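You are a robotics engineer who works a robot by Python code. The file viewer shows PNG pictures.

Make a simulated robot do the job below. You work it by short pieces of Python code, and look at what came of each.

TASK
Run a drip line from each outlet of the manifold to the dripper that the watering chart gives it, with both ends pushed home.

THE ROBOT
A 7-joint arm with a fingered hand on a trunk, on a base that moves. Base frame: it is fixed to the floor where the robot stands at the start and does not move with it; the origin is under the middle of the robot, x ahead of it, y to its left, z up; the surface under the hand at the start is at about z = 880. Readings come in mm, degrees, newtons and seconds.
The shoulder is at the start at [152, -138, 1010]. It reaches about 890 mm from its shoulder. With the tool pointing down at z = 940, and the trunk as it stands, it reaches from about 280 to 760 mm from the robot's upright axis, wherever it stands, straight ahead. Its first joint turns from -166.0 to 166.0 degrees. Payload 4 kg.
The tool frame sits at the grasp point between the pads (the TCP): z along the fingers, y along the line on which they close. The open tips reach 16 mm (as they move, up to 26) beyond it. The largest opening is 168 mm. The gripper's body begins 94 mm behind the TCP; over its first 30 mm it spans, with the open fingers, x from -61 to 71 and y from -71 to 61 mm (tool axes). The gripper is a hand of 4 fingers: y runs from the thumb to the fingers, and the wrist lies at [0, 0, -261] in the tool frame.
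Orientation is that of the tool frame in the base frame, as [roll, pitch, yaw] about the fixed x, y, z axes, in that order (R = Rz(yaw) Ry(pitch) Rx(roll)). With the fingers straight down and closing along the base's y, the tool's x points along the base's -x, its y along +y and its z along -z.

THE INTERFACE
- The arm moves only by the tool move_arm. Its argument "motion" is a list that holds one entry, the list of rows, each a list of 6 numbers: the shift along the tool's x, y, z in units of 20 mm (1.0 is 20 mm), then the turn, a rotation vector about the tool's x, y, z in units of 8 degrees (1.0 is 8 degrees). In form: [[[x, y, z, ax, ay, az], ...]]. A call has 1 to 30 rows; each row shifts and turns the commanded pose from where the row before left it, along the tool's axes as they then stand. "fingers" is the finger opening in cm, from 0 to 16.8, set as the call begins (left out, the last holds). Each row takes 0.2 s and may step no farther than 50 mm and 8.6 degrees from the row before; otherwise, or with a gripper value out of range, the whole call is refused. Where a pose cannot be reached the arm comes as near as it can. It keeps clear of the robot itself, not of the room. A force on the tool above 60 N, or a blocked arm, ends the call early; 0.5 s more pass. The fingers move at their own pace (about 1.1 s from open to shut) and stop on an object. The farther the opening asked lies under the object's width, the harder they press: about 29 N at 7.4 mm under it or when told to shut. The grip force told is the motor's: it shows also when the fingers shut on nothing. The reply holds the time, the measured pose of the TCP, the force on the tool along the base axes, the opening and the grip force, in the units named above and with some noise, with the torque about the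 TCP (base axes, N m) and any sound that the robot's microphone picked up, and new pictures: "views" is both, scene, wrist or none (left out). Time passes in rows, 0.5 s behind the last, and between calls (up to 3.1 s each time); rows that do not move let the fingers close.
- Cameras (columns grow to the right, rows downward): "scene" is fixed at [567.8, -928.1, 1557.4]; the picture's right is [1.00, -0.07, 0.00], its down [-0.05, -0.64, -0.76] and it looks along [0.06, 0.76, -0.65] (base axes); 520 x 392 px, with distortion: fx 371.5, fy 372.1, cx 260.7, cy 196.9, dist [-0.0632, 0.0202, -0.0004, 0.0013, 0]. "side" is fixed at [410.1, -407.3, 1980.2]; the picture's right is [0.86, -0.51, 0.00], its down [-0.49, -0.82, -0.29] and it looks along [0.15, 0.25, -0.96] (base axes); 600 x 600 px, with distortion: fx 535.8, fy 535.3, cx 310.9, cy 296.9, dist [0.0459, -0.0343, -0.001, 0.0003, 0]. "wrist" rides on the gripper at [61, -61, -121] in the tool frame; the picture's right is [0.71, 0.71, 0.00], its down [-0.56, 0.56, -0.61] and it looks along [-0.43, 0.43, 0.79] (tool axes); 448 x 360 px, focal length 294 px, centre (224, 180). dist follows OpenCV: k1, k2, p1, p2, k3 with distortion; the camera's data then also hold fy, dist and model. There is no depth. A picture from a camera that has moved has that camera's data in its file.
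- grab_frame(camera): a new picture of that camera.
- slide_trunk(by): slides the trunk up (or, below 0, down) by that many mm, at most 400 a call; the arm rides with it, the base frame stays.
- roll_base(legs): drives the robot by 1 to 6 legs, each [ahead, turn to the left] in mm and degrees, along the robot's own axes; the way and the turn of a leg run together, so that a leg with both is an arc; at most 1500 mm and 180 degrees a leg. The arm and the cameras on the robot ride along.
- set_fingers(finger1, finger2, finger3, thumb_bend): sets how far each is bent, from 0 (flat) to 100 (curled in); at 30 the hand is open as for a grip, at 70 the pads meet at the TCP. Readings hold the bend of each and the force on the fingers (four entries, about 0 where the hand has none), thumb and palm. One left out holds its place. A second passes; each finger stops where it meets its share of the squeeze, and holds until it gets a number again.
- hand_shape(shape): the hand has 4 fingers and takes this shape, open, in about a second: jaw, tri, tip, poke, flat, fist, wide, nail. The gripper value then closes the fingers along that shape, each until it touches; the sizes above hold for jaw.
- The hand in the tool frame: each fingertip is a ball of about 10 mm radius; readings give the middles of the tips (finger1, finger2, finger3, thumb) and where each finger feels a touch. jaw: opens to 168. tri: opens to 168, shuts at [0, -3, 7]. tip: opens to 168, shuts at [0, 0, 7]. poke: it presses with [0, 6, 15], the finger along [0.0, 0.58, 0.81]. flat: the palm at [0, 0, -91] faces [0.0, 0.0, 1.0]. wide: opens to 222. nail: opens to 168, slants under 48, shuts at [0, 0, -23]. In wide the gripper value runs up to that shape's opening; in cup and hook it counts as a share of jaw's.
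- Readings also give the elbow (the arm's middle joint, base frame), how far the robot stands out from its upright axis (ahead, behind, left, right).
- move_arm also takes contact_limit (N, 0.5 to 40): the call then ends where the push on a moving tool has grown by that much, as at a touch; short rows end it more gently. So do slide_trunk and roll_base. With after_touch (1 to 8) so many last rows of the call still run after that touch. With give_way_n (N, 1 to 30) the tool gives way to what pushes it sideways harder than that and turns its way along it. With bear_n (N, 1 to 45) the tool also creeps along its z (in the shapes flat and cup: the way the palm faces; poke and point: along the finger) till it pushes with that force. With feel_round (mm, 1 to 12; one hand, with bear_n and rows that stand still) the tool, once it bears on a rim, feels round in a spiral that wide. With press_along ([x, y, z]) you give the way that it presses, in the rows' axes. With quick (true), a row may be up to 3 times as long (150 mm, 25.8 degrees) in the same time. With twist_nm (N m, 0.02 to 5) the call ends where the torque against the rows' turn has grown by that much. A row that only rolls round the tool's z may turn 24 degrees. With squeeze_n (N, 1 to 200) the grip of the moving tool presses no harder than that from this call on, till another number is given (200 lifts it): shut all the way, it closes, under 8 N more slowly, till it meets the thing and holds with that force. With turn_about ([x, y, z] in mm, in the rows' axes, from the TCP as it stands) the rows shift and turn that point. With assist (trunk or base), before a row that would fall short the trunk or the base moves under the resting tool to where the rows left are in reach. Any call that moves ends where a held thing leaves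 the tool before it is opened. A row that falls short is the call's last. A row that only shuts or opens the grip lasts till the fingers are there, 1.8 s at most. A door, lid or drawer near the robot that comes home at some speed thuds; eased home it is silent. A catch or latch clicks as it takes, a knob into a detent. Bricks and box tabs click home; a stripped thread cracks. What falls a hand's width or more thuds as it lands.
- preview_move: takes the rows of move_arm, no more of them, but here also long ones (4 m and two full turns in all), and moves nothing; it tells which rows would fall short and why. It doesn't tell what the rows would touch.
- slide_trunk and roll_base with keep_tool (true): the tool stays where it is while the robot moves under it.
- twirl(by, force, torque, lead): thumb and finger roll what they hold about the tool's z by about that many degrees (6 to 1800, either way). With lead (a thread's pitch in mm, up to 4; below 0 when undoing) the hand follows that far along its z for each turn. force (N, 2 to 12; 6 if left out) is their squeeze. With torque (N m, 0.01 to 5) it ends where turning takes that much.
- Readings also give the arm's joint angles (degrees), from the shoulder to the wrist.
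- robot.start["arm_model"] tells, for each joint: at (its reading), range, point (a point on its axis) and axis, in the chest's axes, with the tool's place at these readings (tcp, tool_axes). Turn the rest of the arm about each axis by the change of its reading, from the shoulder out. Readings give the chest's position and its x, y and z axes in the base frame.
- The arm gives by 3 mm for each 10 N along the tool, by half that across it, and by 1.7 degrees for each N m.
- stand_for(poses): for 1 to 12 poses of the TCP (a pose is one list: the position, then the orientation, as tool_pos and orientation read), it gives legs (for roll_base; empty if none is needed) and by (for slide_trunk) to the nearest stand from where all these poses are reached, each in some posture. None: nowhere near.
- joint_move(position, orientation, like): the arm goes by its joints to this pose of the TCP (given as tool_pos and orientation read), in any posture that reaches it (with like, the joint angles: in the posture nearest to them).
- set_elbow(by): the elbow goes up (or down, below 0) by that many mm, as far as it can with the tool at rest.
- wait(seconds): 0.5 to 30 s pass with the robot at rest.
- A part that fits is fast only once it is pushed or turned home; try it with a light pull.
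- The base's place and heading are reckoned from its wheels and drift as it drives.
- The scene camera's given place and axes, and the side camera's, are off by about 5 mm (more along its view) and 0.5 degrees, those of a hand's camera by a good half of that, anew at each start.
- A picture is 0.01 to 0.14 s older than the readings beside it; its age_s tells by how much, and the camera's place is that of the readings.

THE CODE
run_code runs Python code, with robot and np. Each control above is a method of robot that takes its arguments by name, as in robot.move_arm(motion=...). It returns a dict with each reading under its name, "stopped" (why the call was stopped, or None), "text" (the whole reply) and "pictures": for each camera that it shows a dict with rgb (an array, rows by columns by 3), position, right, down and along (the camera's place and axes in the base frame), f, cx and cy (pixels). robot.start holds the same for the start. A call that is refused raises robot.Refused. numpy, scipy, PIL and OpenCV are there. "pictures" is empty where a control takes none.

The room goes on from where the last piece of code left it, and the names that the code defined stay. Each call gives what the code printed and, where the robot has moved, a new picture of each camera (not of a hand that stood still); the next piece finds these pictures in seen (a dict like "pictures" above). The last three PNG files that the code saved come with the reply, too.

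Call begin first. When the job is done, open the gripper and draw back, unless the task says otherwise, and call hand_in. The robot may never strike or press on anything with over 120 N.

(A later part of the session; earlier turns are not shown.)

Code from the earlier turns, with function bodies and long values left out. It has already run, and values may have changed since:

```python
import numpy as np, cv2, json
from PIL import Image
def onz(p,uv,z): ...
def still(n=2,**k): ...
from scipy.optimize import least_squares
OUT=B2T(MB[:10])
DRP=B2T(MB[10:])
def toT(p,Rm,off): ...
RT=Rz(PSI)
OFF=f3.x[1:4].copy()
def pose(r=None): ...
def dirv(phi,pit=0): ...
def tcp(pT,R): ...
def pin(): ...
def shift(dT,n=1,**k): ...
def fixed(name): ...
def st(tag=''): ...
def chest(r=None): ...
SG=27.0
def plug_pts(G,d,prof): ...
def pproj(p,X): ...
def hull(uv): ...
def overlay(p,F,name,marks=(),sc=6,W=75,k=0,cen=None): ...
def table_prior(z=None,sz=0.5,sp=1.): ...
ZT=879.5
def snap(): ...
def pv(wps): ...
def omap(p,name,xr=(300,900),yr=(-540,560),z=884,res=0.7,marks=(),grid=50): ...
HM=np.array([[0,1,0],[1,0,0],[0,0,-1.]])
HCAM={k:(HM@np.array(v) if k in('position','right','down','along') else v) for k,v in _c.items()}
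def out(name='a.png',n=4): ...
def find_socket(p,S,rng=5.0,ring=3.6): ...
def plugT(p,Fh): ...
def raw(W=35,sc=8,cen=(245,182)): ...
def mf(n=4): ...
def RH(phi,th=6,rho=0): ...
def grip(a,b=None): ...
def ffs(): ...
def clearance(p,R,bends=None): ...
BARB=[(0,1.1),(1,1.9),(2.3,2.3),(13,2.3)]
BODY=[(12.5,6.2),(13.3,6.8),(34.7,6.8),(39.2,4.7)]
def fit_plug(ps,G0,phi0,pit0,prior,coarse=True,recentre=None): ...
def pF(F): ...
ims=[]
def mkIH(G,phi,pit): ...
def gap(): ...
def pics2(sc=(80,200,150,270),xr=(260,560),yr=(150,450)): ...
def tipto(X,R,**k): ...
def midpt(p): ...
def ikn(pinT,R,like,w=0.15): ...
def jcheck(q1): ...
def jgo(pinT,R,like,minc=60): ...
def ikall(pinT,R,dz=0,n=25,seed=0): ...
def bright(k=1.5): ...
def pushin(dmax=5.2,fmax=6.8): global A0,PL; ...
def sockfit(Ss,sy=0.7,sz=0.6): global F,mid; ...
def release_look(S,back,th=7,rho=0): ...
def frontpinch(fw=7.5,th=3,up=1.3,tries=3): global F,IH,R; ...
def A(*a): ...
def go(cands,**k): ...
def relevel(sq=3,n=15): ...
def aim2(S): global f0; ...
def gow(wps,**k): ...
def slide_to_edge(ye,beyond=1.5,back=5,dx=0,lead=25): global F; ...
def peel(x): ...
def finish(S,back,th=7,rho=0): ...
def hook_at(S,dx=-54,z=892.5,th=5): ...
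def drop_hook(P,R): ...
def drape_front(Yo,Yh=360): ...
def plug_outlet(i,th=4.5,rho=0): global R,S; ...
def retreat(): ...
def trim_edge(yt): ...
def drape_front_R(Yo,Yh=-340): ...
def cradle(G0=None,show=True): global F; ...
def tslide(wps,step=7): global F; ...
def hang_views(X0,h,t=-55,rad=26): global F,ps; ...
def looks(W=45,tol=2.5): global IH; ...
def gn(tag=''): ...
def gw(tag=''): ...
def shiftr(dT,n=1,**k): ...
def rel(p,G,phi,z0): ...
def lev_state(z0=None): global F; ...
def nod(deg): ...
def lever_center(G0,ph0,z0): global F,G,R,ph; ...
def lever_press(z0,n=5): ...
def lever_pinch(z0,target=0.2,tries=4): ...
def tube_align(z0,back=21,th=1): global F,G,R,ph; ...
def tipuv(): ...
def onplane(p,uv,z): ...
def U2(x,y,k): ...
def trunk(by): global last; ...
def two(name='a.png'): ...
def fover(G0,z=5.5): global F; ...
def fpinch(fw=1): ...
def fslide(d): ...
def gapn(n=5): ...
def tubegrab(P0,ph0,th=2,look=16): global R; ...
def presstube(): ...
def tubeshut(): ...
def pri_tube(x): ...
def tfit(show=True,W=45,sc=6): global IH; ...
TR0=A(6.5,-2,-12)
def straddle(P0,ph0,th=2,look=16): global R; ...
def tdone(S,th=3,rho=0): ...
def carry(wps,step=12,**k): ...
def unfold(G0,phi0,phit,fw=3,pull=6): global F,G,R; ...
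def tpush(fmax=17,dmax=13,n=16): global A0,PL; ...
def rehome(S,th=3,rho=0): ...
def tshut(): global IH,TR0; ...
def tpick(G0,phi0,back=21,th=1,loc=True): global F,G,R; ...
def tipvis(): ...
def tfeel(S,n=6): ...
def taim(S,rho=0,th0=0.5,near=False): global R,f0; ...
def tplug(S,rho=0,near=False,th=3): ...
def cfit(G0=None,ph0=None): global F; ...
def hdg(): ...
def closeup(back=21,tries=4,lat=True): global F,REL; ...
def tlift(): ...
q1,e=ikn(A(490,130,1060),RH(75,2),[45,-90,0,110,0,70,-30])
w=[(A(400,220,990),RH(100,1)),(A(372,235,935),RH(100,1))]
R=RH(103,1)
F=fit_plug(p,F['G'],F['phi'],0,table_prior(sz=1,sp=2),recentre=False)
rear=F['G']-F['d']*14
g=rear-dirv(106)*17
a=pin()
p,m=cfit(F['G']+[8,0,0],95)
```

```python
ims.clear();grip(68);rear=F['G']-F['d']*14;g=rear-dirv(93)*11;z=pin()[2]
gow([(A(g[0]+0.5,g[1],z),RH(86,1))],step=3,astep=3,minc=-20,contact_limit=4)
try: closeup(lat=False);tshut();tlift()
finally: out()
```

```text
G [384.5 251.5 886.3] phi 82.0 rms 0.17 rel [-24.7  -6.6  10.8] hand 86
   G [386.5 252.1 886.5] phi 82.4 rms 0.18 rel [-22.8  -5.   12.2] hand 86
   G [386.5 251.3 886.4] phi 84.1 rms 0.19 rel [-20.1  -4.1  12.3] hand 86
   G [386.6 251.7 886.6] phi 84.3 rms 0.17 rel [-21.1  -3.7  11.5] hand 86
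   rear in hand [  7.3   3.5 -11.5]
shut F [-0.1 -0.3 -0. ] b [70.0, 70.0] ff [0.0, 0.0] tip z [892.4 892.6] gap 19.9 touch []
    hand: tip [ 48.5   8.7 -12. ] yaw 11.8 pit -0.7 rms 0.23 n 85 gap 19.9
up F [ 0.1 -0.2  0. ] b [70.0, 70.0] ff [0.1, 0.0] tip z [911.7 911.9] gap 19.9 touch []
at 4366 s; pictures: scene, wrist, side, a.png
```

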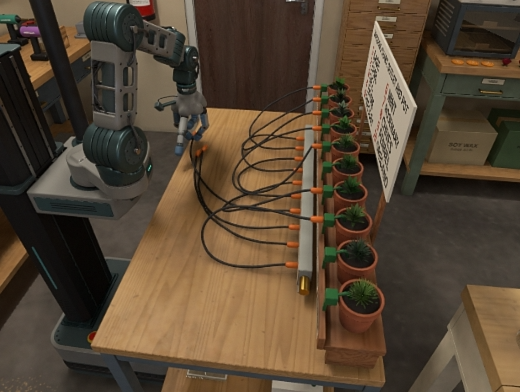

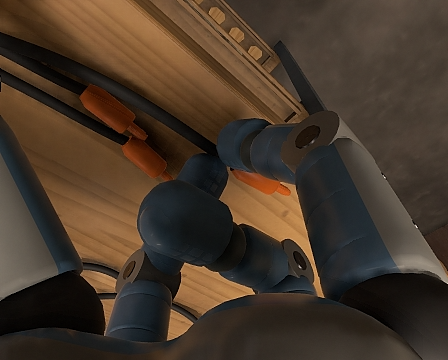

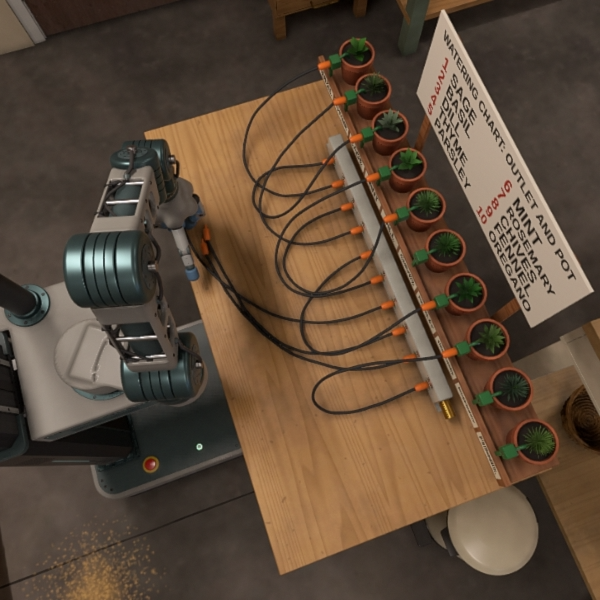

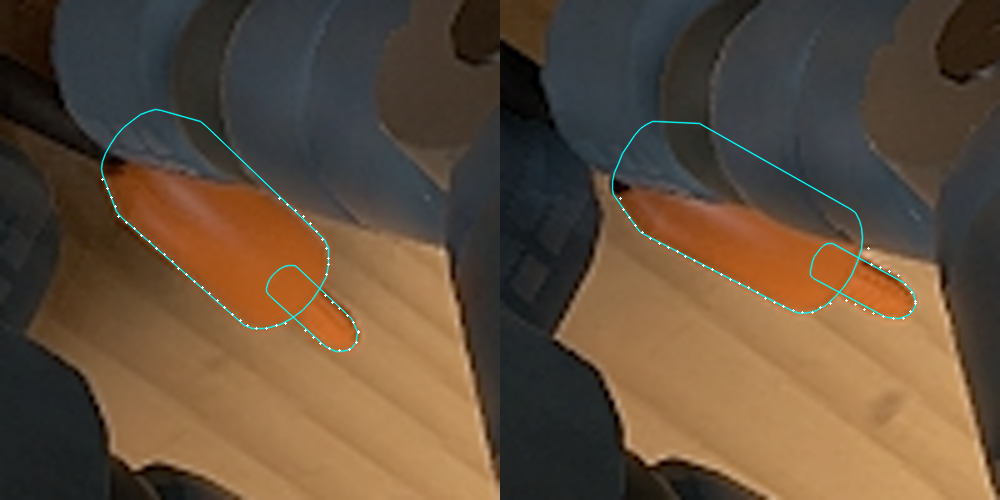

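```python
for i in (8,9):
    for ro in (0,-15,-30,-40):
        Rr_=RH(-10,2,ro);t_=tipto(DRP[i]+[16,0,-1.5],Rr_);print(i+1,ro,ikall(t_[0],Rr_,n=8)[:2],clearance(tcp(*t_),Rr_,[70,100,70,0]))
w=[(A(420,160,1000),RH(85,8)),(A(460,10,1080),RH(62,12)),(A(530,-160,1120),RH(25,12)),(A(620,-280,1105),RH(-5,8)),(A(690,-318,1055),RH(-12,3))]
print(pv(w));carry(w);ims.clear();p,_=tfit();out('b.png');pics2(sc=(110,310,160,360),xr=(450,850),yr=(-350,50))
```

```text
9 0 [(17, [29, -1, 54, 26, 4, 98, -22])] (20.2, 'f1', 'drp9')
9 -15 [] (20.3, 'f1', 'drp9')
9 -30 [] (18.1, 'f1', 'drp8')
9 -40 [] (11.7, 'f1', 'drp8')
10 0 [] (20.2, 'f1', 'drp10')
10 -15 [] (20.3, 'f1', 'drp10')
10 -30 [] (18.1, 'f1', 'drp9')
10 -40 [] (11.7, 'f1', 'drp9')
('every row is in reach', (46.6, 'f1', 'table'))
   [420. 159. 999.] F [-0.1 -0.6 -0.8] b 70.0 70.0 19.9 [46, -104, -8, 120, -7, 60, -20]
   [ 458.    9. 1081.] F [ 0.  -0.6  0.3] b 70.0 70.0 19.9 [65, -87, -20, 116, -27, 73, -14]
   [ 531. -160. 1120.] F [ 0.3  0.1 -0.4] b 70.0 70.0 18.3 [77, -63, -6, 94, -42, 79, 3]
   [ 619. -279. 1103.] F [ 0.3 -1.7 -0.1] b 70.0 70.0 18.3 [67, -42, 15, 73, -34, 84, 14]
   [ 690. -318. 1057.] F [0.1 1.1 0.8] b 70.0 70.0 18.3 [49, -20, 31, 57, -25, 88, 8]
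    hand: tip [36.7 10.5 18. ] yaw 21.4 pit 45.1 rms 0.36 n 104 gap 18.3
at 4384 s; pictures: scene, wrist, side, b.png, a.png
```

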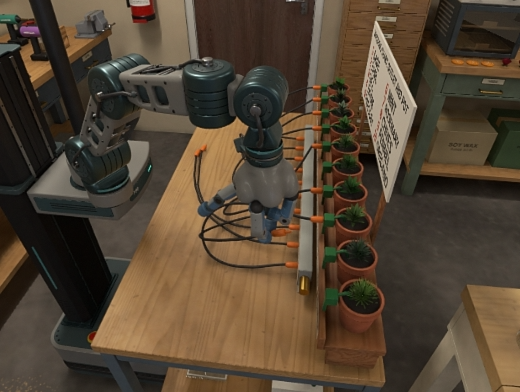

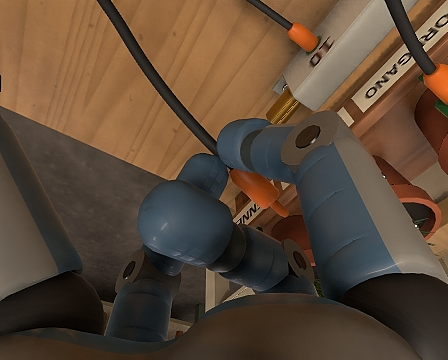

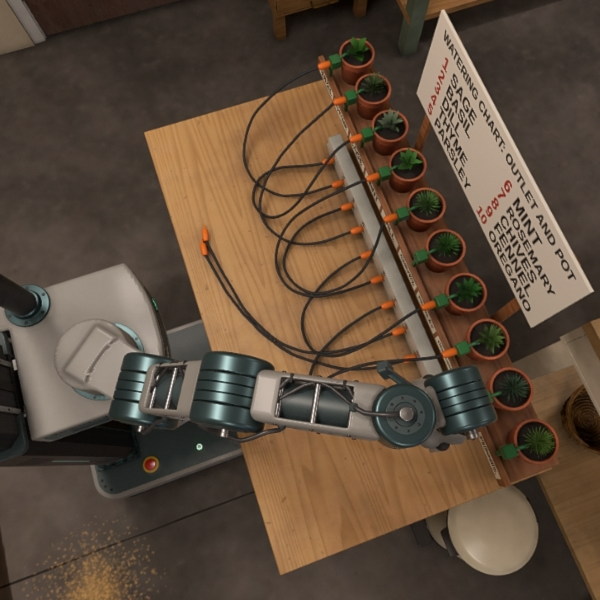

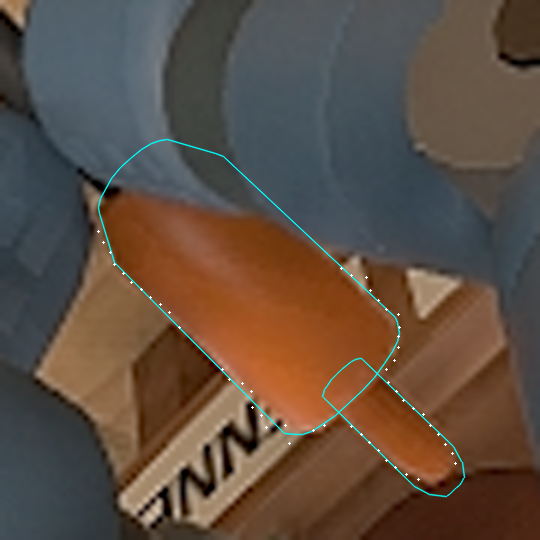

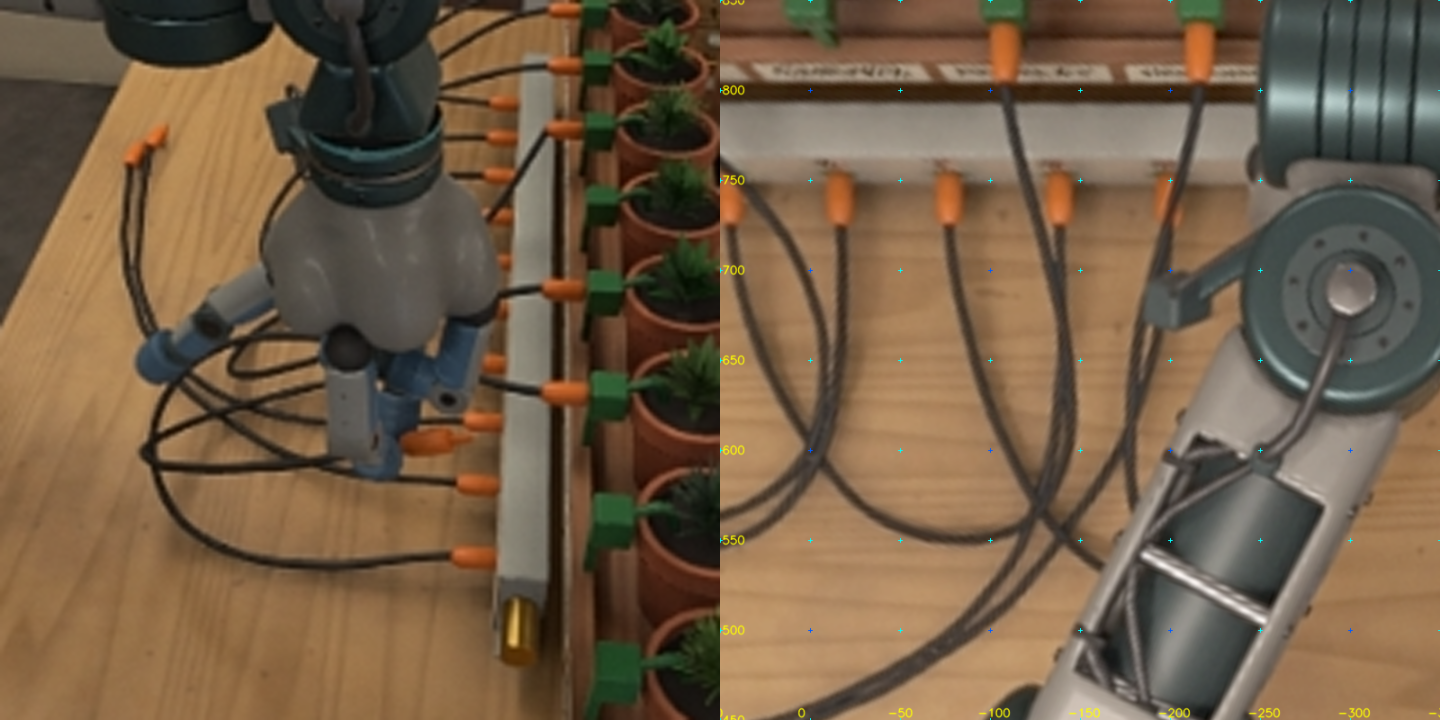

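```python
import inspect
ims=[]
p=snap();raw(60,6,(255,180));out('a.png')
print(st(),TR0,SG,gap(),ffs())
```

```text
pin [ 690.6 -318.2 1057.2] F [-0.   0.2 -0.1] bend [70.0, 100.0, 70.0, 0.0] ff [0.2, 0.1, 0.0, 0.0, 0.0, 0.0] j [49, -20, 31, 57, -25, 88, 8] chest 1075.3  
None [  7.3  -0.2 -11.5] 27.0 (18.3, [9.7, -6.1], [-8.6, -5.7]) [0.2, 0.0]
at 4385 s; pictures: scene, wrist, side, a.png
```

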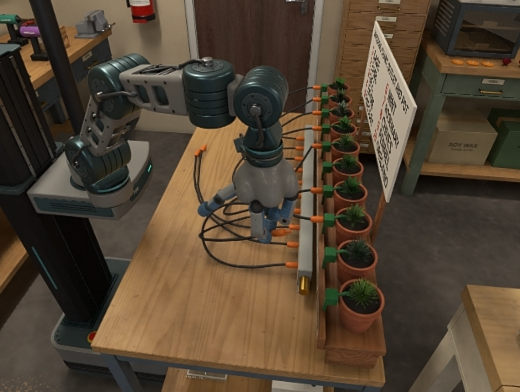

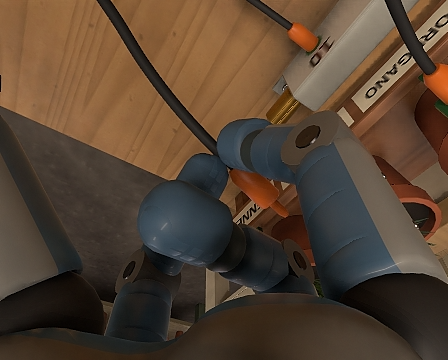

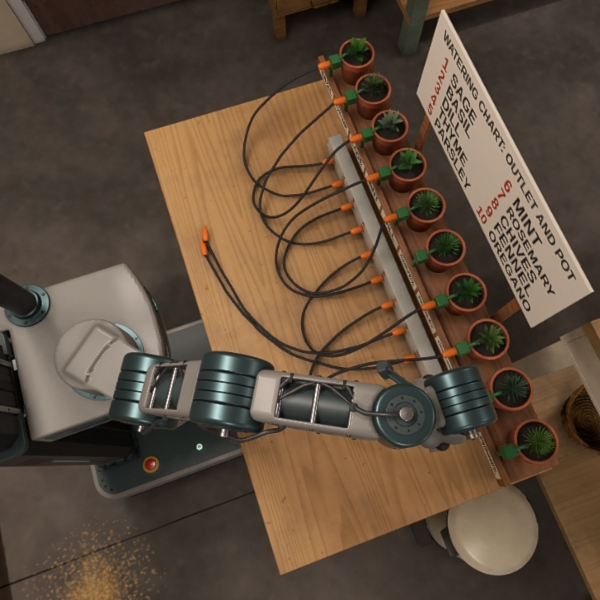

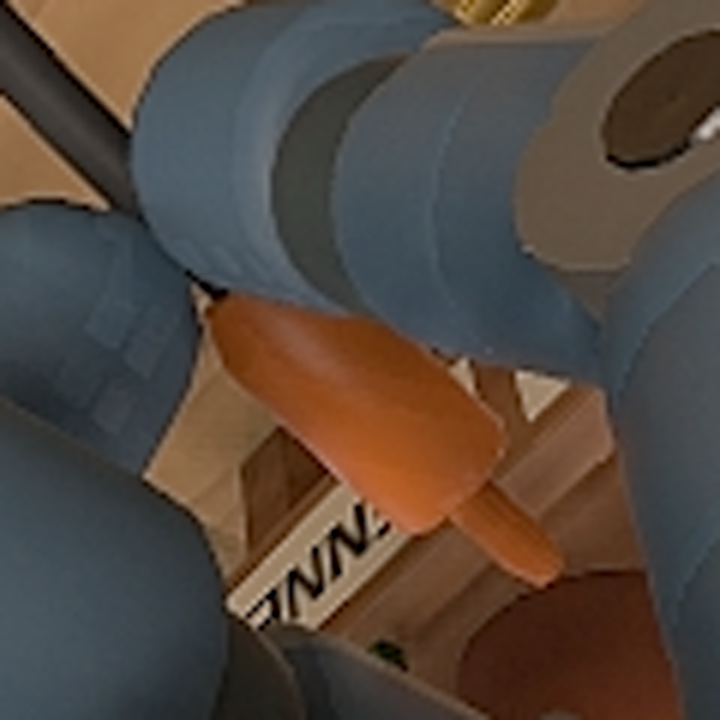

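```python
ims=[]
p=snap();q=dict(HCAM);q['rgb']=p['rgb'];r0=TR0
def pri_tube(x):
    r=x[:3]-dirv(x[3],x[4])*14
    return [(r[0]-r0[0])/1.5,(r[1]-r0[1])/1.0,(r[2]-r0[2])/0.7]
# manual points: tip centre and body front centre
tr=lambda u,v:np.array([195+(u+.5)/6-.5,120+(v+.5)/6-.5])
tipuv=tr(550,572)
def f(x):
    d=dirv(x[3],x[4]);return np.r_[pproj(q,x[:3]+SG*d)-tipuv,pproj(q,x[:3]-14*d)-tr(222,300),pri_tube(x)]
o=least_squares(f,np.r_[TR0+14*dirv(10,15),10,15]);print(o.x,o.fun)
res=[]
for x in [o.x,np.r_[TR0+14*dirv(5,5),5,5],np.r_[TR0+14*dirv(10,20),10,20]]:
    Fh=fit_plug(q,x[:3],x[3],x[4],pri_tube,coarse=False,recentre=False)
    if Fh is None: print(None);continue
    print(Fh['G'],Fh['tip'],Fh['phi'],Fh['pit'],Fh['rms'],Fh['n']);res.append(Fh)
    ims.append(overlay(q,Fh,None,sc=6,W=45,cen=(258,182)))
out('a.png',3)
```

```text
[23.9 -0.5 -6.6  7.3 17. ] [-0.   0.   0.2 -1.6  2.2 -1.9  1.2]
[21.4  1.8 -4.4] [44.9  5.7  8.3] 9.317382853319325 28.012154337712587 0.36245429918249383 105
[19.9  3.5 -3.1] [40.4 12.9 11.6] 24.588108218000528 33.21584554017606 0.33722253796183954 34
[20.6  1.3 -6.4] [45.6  5.8  3. ] 10.17114593333852 20.269845690385257 0.4219799953351587 57
at 4385 s; pictures: scene, wrist, side, a.png
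```

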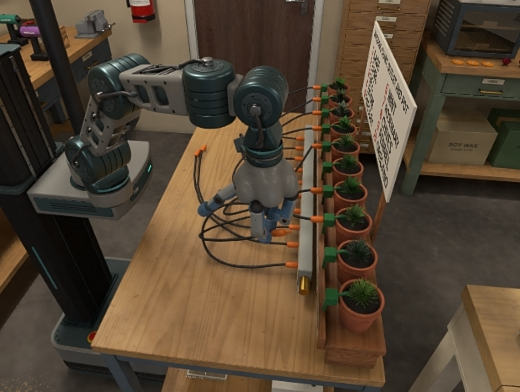

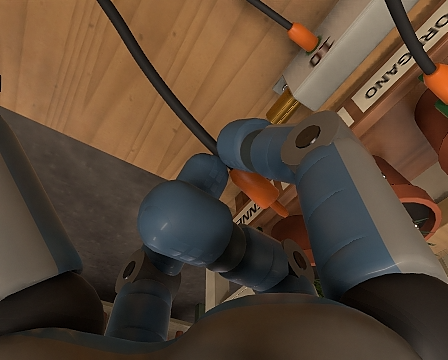

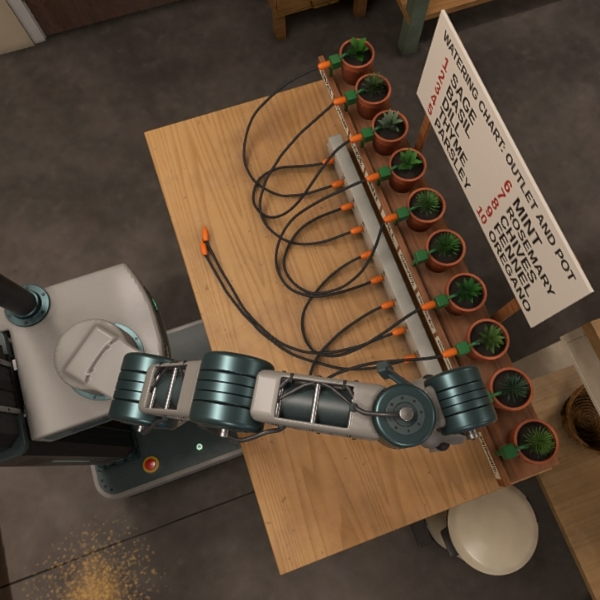

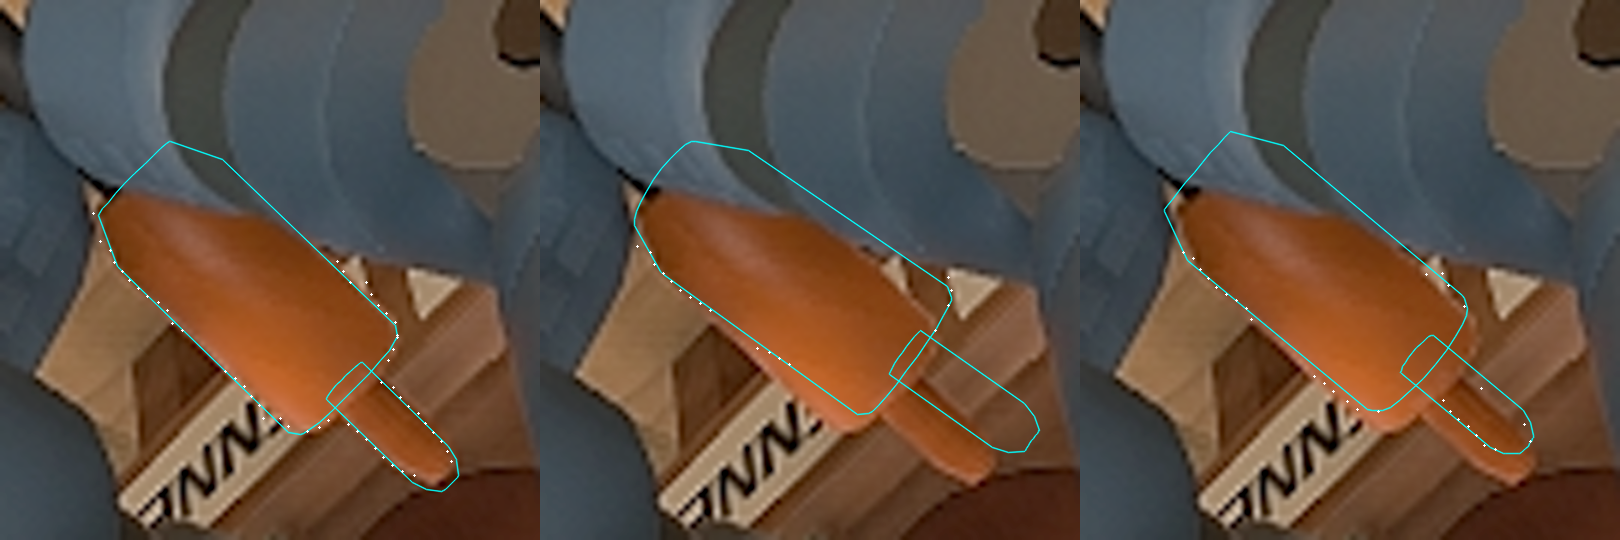

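```python
IH=res[0]
print(HCAM['position'],HCAM['along'])
ps=fixed('scene');tip,d=plugT(p,IH);print(tip,d)
c=pproj(ps,tip-20*d);W=25;sc=14
x0,y0=np.round(c-W).astype(int)
acc=np.mean([fixed('scene')['rgb'].astype(float) for _ in range(4)],0).astype(np.uint8)
im=cv2.resize(np.ascontiguousarray(acc[y0:y0+2*W,x0:x0+2*W]),None,fx=sc,fy=sc,interpolation=cv2.INTER_CUBIC)
im=(255*(im/255.)**0.7).astype(np.uint8);im2=im.copy()
t2=lambda uv:np.round(((uv-[x0,y0])+.5)*sc-.5).astype(np.int32)
for pr in (BARB,BODY): cv2.polylines(im2,[t2(hull(pproj(ps,plug_pts(tip-SG*d,d,pr))))],True,(0,255,255),1,cv2.LINE_AA)
Image.fromarray(np.hstack([im,im2])).save('a.png')
```

```text
[-58.5  60.8 121.2] [ 0.4 -0.4 -0.8]
[ 733.9 -322.3 1075.1] [ 0.9 -0.   0.5]
at 4385 s; pictures: a.png
```

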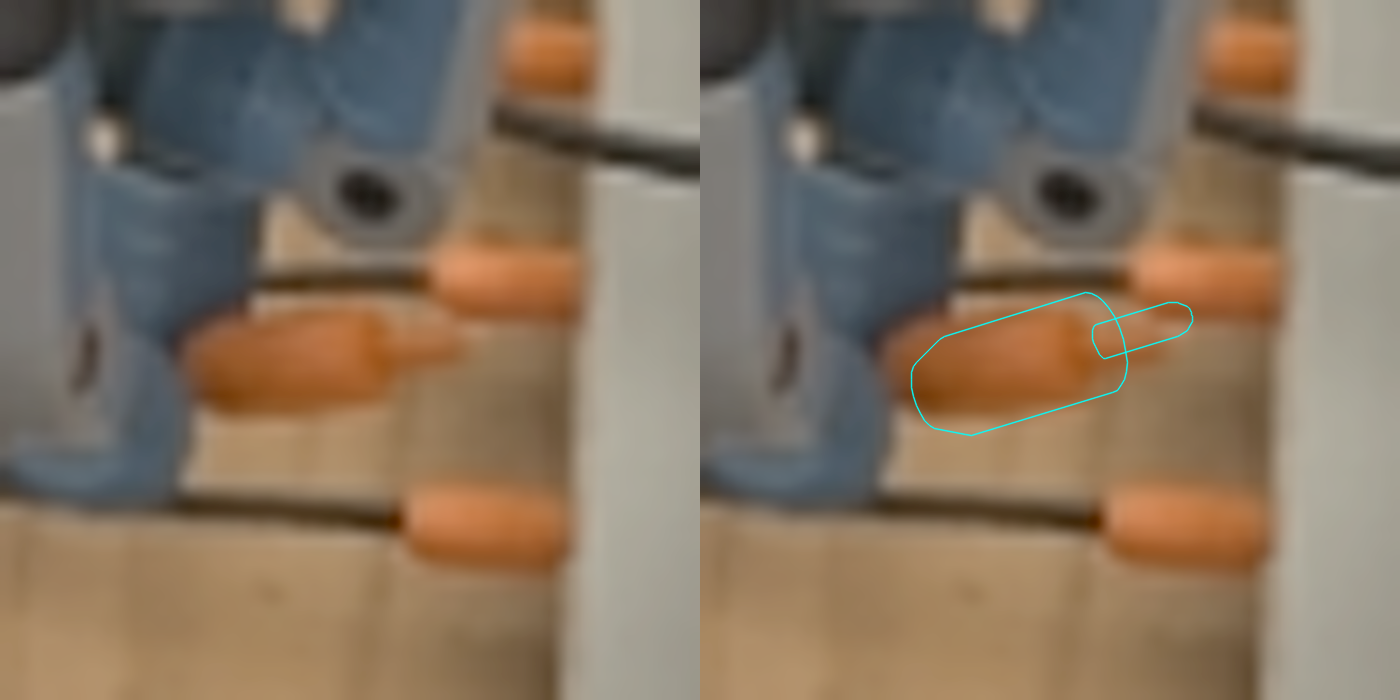

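```python
def axis2(p,ps,uv1,uv2,Fh):
    tip,d=plugT(p,Fh);n1=np.cross(tip-p['position'],d);n1/=np.linalg.norm(n1)
    a=onz(ps,np.array(uv1),1060)-ps['position'];b=onz(ps,np.array(uv2),1060)-ps['position'];n2=np.cross(a,b);n2/=np.linalg.norm(n2)
    dd=np.cross(n1,n2);dd/=np.linalg.norm(dd);dd*=np.sign(dd@d)
    dh=HM@p['tool'][1].T@dd
    return dd,np.degrees(np.arctan2(dh[1],dh[0])),np.degrees(np.arcsin(dh[2])),np.degrees(np.arccos(abs(n1@n2)))
iv=lambda u,v:np.array([x0+(u+.5)/sc-.5,y0+(v+.5)/sc-.5])
for a,b in [((200,368),(462,343)),((200,372),(462,343)),((200,364),(462,345))]:
    print(axis2(p,ps,iv(*a),iv(*b),IH))
print(np.degrees(np.arctan2(*(pproj(ps,OUT[9]+[-30,0,0])-pproj(ps,OUT[9]))[::-1])))
```

```text
(array([ 0.9, -0.1,  0.4]), np.float64(4.076226077010425), np.float64(17.810424458464464), np.float64(72.76664231320746))
(array([ 0.9, -0.1,  0.4]), np.float64(4.445262007877699), np.float64(18.58321049509758), np.float64(73.06173541075044))
(array([ 0.9, -0.1,  0.3]), np.float64(3.528287858960843), np.float64(16.64932051087536), np.float64(72.30914457626272))
-174.88636089393862
at 4385 s; pictures: none, as the robot has not moved
```

```python
IH=mkIH(IH['tip']-SG*dirv(4,17.5),4,17.5)
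r=still(1)
print({k:v for k,v in r.items() if k not in('text','pictures')})
print(r['text'][:1500])
print(RT,OFF,chest())
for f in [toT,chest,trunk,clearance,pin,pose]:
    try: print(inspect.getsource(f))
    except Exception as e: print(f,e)
```

```text
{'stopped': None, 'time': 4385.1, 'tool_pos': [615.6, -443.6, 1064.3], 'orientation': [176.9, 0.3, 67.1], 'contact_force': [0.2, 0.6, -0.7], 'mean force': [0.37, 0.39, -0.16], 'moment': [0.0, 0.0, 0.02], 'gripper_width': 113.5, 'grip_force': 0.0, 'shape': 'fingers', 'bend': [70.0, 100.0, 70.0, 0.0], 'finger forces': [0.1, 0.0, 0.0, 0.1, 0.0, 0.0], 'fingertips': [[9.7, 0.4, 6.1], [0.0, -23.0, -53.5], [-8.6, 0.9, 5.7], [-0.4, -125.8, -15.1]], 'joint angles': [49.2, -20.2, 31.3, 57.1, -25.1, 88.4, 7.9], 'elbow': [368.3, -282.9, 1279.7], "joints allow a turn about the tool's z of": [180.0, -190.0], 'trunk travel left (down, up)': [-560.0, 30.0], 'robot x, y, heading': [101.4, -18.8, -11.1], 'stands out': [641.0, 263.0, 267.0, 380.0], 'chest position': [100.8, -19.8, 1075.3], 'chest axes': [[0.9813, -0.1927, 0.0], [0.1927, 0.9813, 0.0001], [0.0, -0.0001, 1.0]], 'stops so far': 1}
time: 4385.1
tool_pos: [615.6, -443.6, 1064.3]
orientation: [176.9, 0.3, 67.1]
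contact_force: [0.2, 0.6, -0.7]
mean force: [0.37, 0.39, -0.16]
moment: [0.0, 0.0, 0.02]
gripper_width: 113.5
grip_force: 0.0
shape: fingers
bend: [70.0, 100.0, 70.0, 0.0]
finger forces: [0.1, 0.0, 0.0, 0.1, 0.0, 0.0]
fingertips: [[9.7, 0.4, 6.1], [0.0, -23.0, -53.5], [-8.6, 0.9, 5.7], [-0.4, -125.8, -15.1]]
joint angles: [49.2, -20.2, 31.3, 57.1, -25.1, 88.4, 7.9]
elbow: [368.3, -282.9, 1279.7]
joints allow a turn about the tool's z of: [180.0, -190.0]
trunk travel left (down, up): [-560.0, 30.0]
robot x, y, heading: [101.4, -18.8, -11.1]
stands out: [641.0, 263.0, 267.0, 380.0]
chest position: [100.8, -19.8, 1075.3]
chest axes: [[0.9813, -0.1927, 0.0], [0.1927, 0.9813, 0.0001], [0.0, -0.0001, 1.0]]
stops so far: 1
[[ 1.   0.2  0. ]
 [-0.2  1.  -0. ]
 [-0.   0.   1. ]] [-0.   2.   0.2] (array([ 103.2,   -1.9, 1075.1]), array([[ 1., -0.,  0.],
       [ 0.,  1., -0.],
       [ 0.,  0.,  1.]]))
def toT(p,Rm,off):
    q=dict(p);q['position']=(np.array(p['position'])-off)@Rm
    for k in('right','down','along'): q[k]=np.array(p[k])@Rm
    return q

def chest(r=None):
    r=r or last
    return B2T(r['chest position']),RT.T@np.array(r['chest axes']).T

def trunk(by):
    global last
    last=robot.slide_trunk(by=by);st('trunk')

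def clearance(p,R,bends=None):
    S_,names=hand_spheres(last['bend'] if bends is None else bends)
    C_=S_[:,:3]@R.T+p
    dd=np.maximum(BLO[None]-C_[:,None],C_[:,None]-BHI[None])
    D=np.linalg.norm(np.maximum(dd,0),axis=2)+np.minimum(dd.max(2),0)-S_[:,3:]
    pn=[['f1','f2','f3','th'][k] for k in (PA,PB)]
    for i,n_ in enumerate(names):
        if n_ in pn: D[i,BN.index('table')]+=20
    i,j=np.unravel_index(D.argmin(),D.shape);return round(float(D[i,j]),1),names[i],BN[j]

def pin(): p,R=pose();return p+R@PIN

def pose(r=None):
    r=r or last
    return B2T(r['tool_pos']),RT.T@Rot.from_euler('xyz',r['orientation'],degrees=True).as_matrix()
at 4385 s; pictures: scene, wrist, side
```

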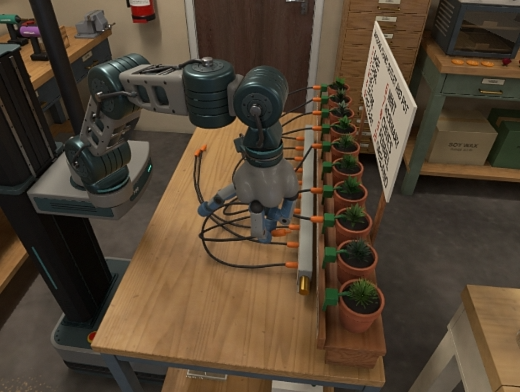

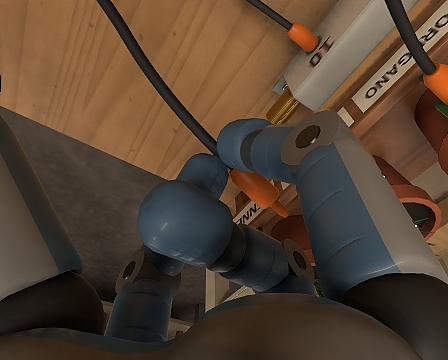

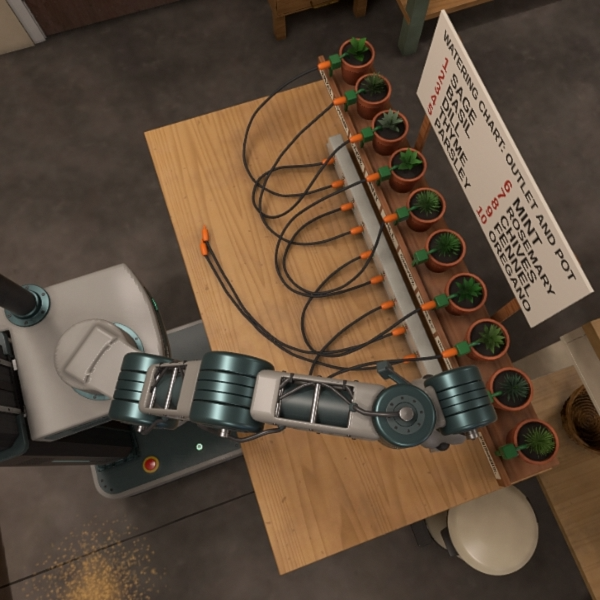

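```python
print(robot.start['arm_model'])
for i in (8,9):
    S=DRP[i]+[3,-0.6,-1.6]
    for th in (-15,-8,0,8):
        row=[]
        for rho in (-15,0,15):
            R_=RH(-4,th,rho);P_,_=tipto(S+[12,0,0],R_)
            s=ikall(P_,R_,dz=28,n=8)
            row.append((rho,s[:1],clearance(tcp(P_,R_),R_)))
        print(i,th,row)
```

```text
{'at': [56.16, -15.67, -11.27, 94.23, 0.01, 97.04, -130.51], 'range': [[-164.0, 164.0], [-135.0, 135.0], [-84.0, 118.0], [2.0, 147.0], [-84.0, 84.0], [-115.0, 115.0], [-172.0, 172.0]], 'point': [[60.0, 0.0, -159.7], [152.4, -137.8, -79.7], [152.4, -137.8, 0.1], [140.3, -127.4, 264.3], [296.6, -260.9, 325.9], [353.1, -309.2, 335.1], [353.1, -309.2, 265.1]], 'axis': [[0.0, 0.0, -1.0], [0.0, 0.0, -1.0], [0.6494, 0.7605, 0.0], [0.6494, 0.7605, 0.0], [0.0932, -0.0797, -0.9925], [0.6496, 0.7603, 0.0], [0.0, 0.0, -1.0]], 'slides': [False, False, False, False, False, False, False], 'tcp': [353.1, -309.2, 74.3], 'tool_axes': [[-1.0, -0.0001, 0.0], [-0.0001, 1.0, 0.0], [0.0, 0.0, -1.0]]}
8 -15 [(-15, [], (3.8, 'wrist', 'chart')), (0, [], (6.7, 'f2', 'drp9')), (15, [], (4.5, 'f2', 'drp9'))]
8 -8 [(-15, [], (6.8, 'f2', 'drp9')), (0, [], (6.5, 'f2', 'drp9')), (15, [], (4.2, 'f2', 'drp9'))]
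8 0 [(-15, [(3, [25, 5, 69, 5, -57, 106, 29])], (5.9, 'f2', 'drp9')), (0, [(23, [28, 0, 55, 33, 0, 92, -24])], (5.6, 'f2', 'drp9')), (15, [], (3.3, 'f2', 'drp9'))]
8 8 [(-15, [(55, [19, 3, 36, 69, 24, 60, -42])], (4.4, 'f2', 'drp9')), (0, [(42, [31, 0, 42, 58, -12, 73, -15])], (4.0, 'f2', 'drp9')), (15, [], (1.7, 'f2', 'drp9'))]
9 -15 [(-15, [], (7.0, 'f2', 'drp10')), (0, [], (6.7, 'f2', 'drp10')), (15, [], (4.5, 'f2', 'drp10'))]
9 -8 [(-15, [], (6.8, 'f2', 'drp10')), (0, [], (6.5, 'f2', 'drp10')), (15, [], (4.2, 'f2', 'drp10'))]
9 0 [(-15, [], (5.9, 'f2', 'drp10')), (0, [], (5.6, 'f2', 'drp10')), (15, [], (3.3, 'f2', 'drp10'))]
9 8 [(-15, [(37, [28, 0, 54, 39, 34, 71, -59])], (4.4, 'f2', 'drp10')), (0, [], (4.0, 'f2', 'drp10')), (15, [], (1.7, 'f2', 'drp10'))]
at 4385 s; pictures: none, as the robot has not moved
```

```python
def tfit2(pit=None,sp=1.5,show=True,coarse=False):
    "edge-only refit of the held plug, optional pitch prior"
    global IH
    p=snap();q=dict(HCAM);q['rgb']=p['rgb'];r0=TR0
    def pri_tube(x):
        r=x[:3]-dirv(x[3],x[4])*14
        return [(r[0]-r0[0])/1.5,(r[1]-r0[1])/1.0,(r[2]-r0[2])/0.7]+([(x[4]-pit)/sp] if pit is not None else [])
    Fh=fit_plug(q,IH['G'],IH['phi'],IH['pit'],pri_tube,coarse=coarse,recentre=False)
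    if Fh is None: print('no fit');raw(45,6,(258,182));return p,None
    print('    hand: tip',Fh['tip'],'rear',Fh['G']-14*Fh['d'],'yaw %.1f pit %.1f rms %.2f n %d'%(Fh['phi'],Fh['pit'],Fh['rms'],Fh['n']),'gap',gap()[0])
    if Fh['rms']<0.45 and Fh['n']>60: IH=Fh
    if show: ims.append(overlay(q,Fh,None,sc=6,W=45,cen=(258,182)))
    return p,Fh
def scv(X,W=25,sc=14,Fh=None,p=None,nf=3):
    ps=fixed('scene');c=pproj(ps,np.array(X,float));x0,y0=np.round(c-W).astype(int)
    acc=np.mean([ps['rgb'].astype(float)]+[fixed('scene')['rgb'].astype(float) for _ in range(nf-1)],0).astype(np.uint8)
    im=cv2.resize(np.ascontiguousarray(acc[y0:y0+2*W,x0:x0+2*W]),None,fx=sc,fy=sc,interpolation=cv2.INTER_CUBIC)
    im=(255*(im/255.)**0.7).astype(np.uint8);t2=lambda uv:np.round(((uv-[x0,y0])+.5)*sc-.5).astype(np.int32)
    cv2.drawMarker(im,tuple(int(v) for v in t2(c)),(255,0,255),cv2.MARKER_CROSS,14,1)
    if Fh is not None:
        tip,d=plugT(p,Fh);cv2.drawMarker(im,tuple(int(v) for v in t2(pproj(ps,tip))),(0,255,255),cv2.MARKER_CROSS,14,1)
    ims.append(im);return ps,(x0,y0)
ims=[]
IH=mkIH(A(49,3.3,3.6)-SG*dirv(4,17.5),4,17.5);tfit2(17.5,0.7)
trunk(25)
S=DRP[8]+[3,-0.6,-1.6];R=RH(-4,0.5,0)
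gow([tipto(S+[-35,0,5],R),tipto(S+[-14,0,-2],R)],step=5,contact_limit=3,minc=2);st()
p,_=tfit2(17.5,0.7);print('tip-S',plugT(p,IH)[0]-S);scv(S,Fh=IH,p=p);out('a.png',3)
```

```text
hand: tip [48.8  2.9  1.9] rear [  9.9  -0.3 -10.6] yaw 4.7 pit 17.8 rms 0.38 n 100 gap 18.3
trunk pin [ 690.5 -319.6 1081.4] F [ 0.3  1.1 -0.7] bend [70.0, 100.0, 70.0, 0.0] ff [0.1, 0.0, 0.1, 0.1, 0.1, 0.0] j [51, -22, 32, 56, -26, 89, 9] chest 1100.6  
 pin [ 737.9 -321.1 1006.7] F [-0.6  0.2 -0.5] bend [70.0, 100.0, 70.0, 0.0] ff [0.1, 0.0, 0.1, 0.0, 0.0, 0.0] j [50, -23, 50, 40, -28, 89, 5] chest 1100.6  
    hand: tip [48.2  3.8  1.6] rear [  9.3  -0.2 -10.8] yaw 5.8 pit 17.7 rms 0.28 n 114 gap 18.3
tip-S [-14.6   3.1  -2.8]
at 4393 s; pictures: scene, wrist, side
```

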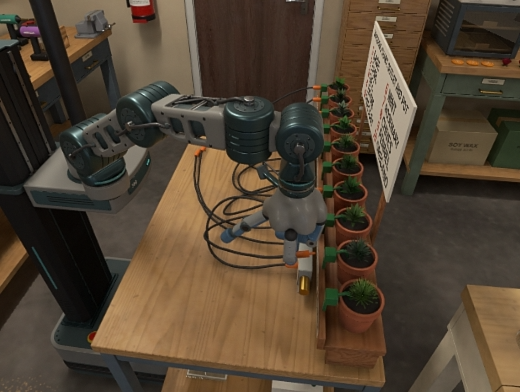

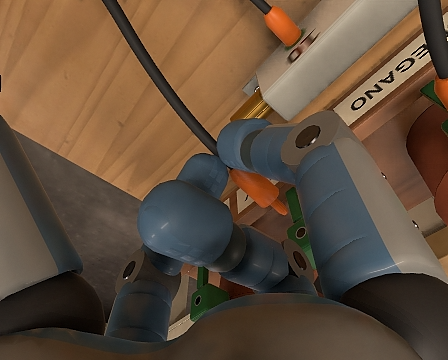

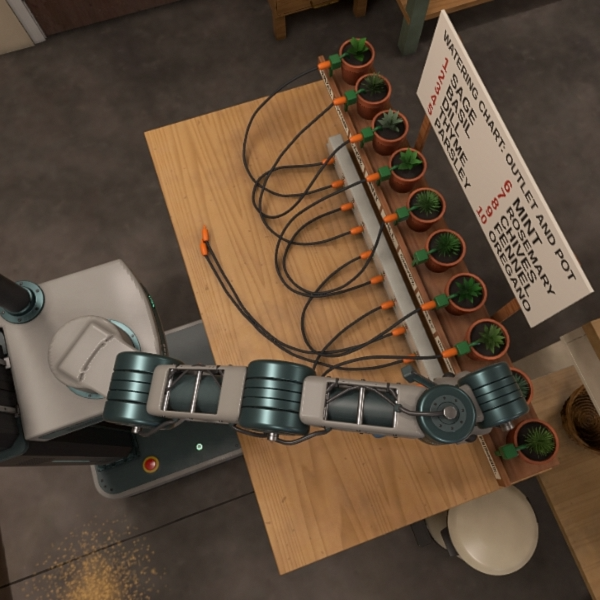

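```python
def out(name='a.png',n=4):
    if ims:
        k=len(ims[-n:]);h=min(max(i.shape[0] for i in ims[-n:]),1900//k);Image.fromarray(np.hstack([cv2.resize(i,(h,h)) for i in ims[-n:]])).save(name)
Sm,sc_=find_socket(p,S,rng=6);print(Sm-S,sc_)
ims.append(overlay(p,None,None,marks=[S,Sm,plugT(p,IH)[0]],sc=8,W=40,cen=(280,210)))
out('a.png',3)
```

```text
[0.  0.4 1. ] 42.58239
at 4393 s; pictures: a.png
```

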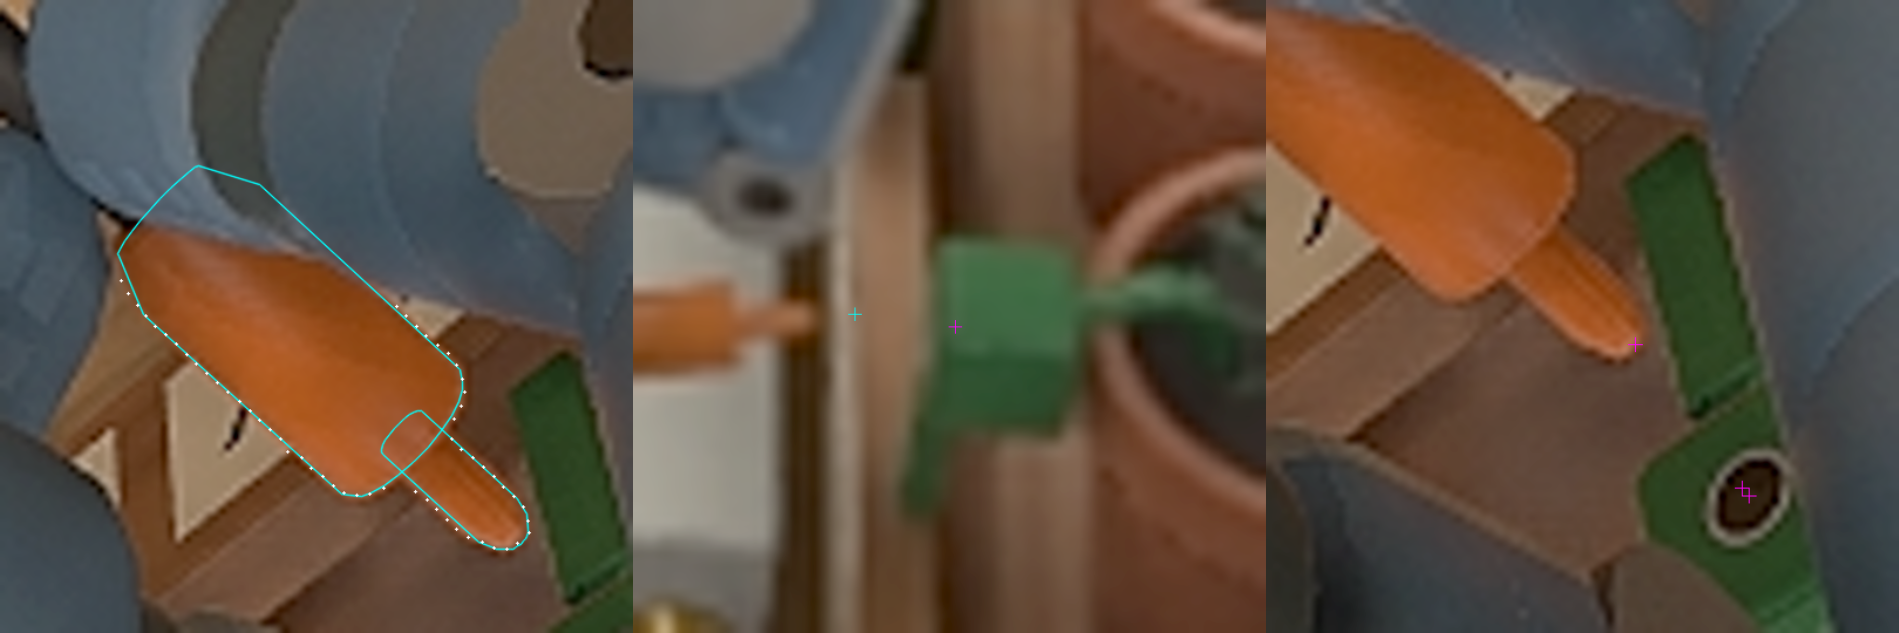

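```python
def tstep(S,dist,pit=17.5,sp=0.7,dz=0.7,move=True,show=False):
    p,_=tfit2(pit,sp,show=False);tip,d=plugT(p,IH);Sm,sc_=find_socket(p,S,rng=3);e=tip-Sm
    print('   tip-Sm',e,'Sm-S',Sm-S,'score %.0f'%sc_)
    if show: ims.append(overlay(p,None,None,marks=[Sm,tip],sc=9,W=32,cen=(272,200)))
    if move: shift(A(-dist,0,dz)-e,n=3)
    return p,Sm
ims=[]
tstep(S,8);tstep(S,4);p,Sm=tstep(S,3,show=True);p,Sm=tstep(S,3,move=False,show=True);scv(S,W=18,sc=18,Fh=IH,p=p,nf=5);f0=mf(3);print(f0);out('a.png',3)
```

```text
hand: tip [48.2  3.8  1.7] rear [  9.3  -0.2 -10.8] yaw 5.9 pit 17.7 rms 0.29 n 114 gap 18.3
   tip-Sm [-14.6   2.8  -3.7] Sm-S [0.  0.3 1. ] score 42
    hand: tip [48.2  3.7  1.7] rear [  9.3  -0.3 -10.8] yaw 6.0 pit 17.7 rms 0.31 n 116 gap 18.3
   tip-Sm [-8.5  0.3  2.3] Sm-S [ 0.  -1.  -1.1] score 42
    hand: tip [48.2  3.8  1.7] rear [  9.3  -0.3 -10.7] yaw 6.0 pit 17.7 rms 0.35 n 113 gap 18.3
   tip-Sm [-4.2  0.8  0.2] Sm-S [ 0.  -0.9 -0.3] score 35
    hand: tip [48.2  3.6  1.8] rear [  9.3  -0.3 -10.7] yaw 5.7 pit 17.8 rms 0.36 n 112 gap 18.3
   tip-Sm [-1.5 -1.9 -1.2] Sm-S [ 0.  -0.9  2.1] score 38
[-0.3 -0.4 -0.4]
at 4398 s; pictures: scene, wrist, side, a.png
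```

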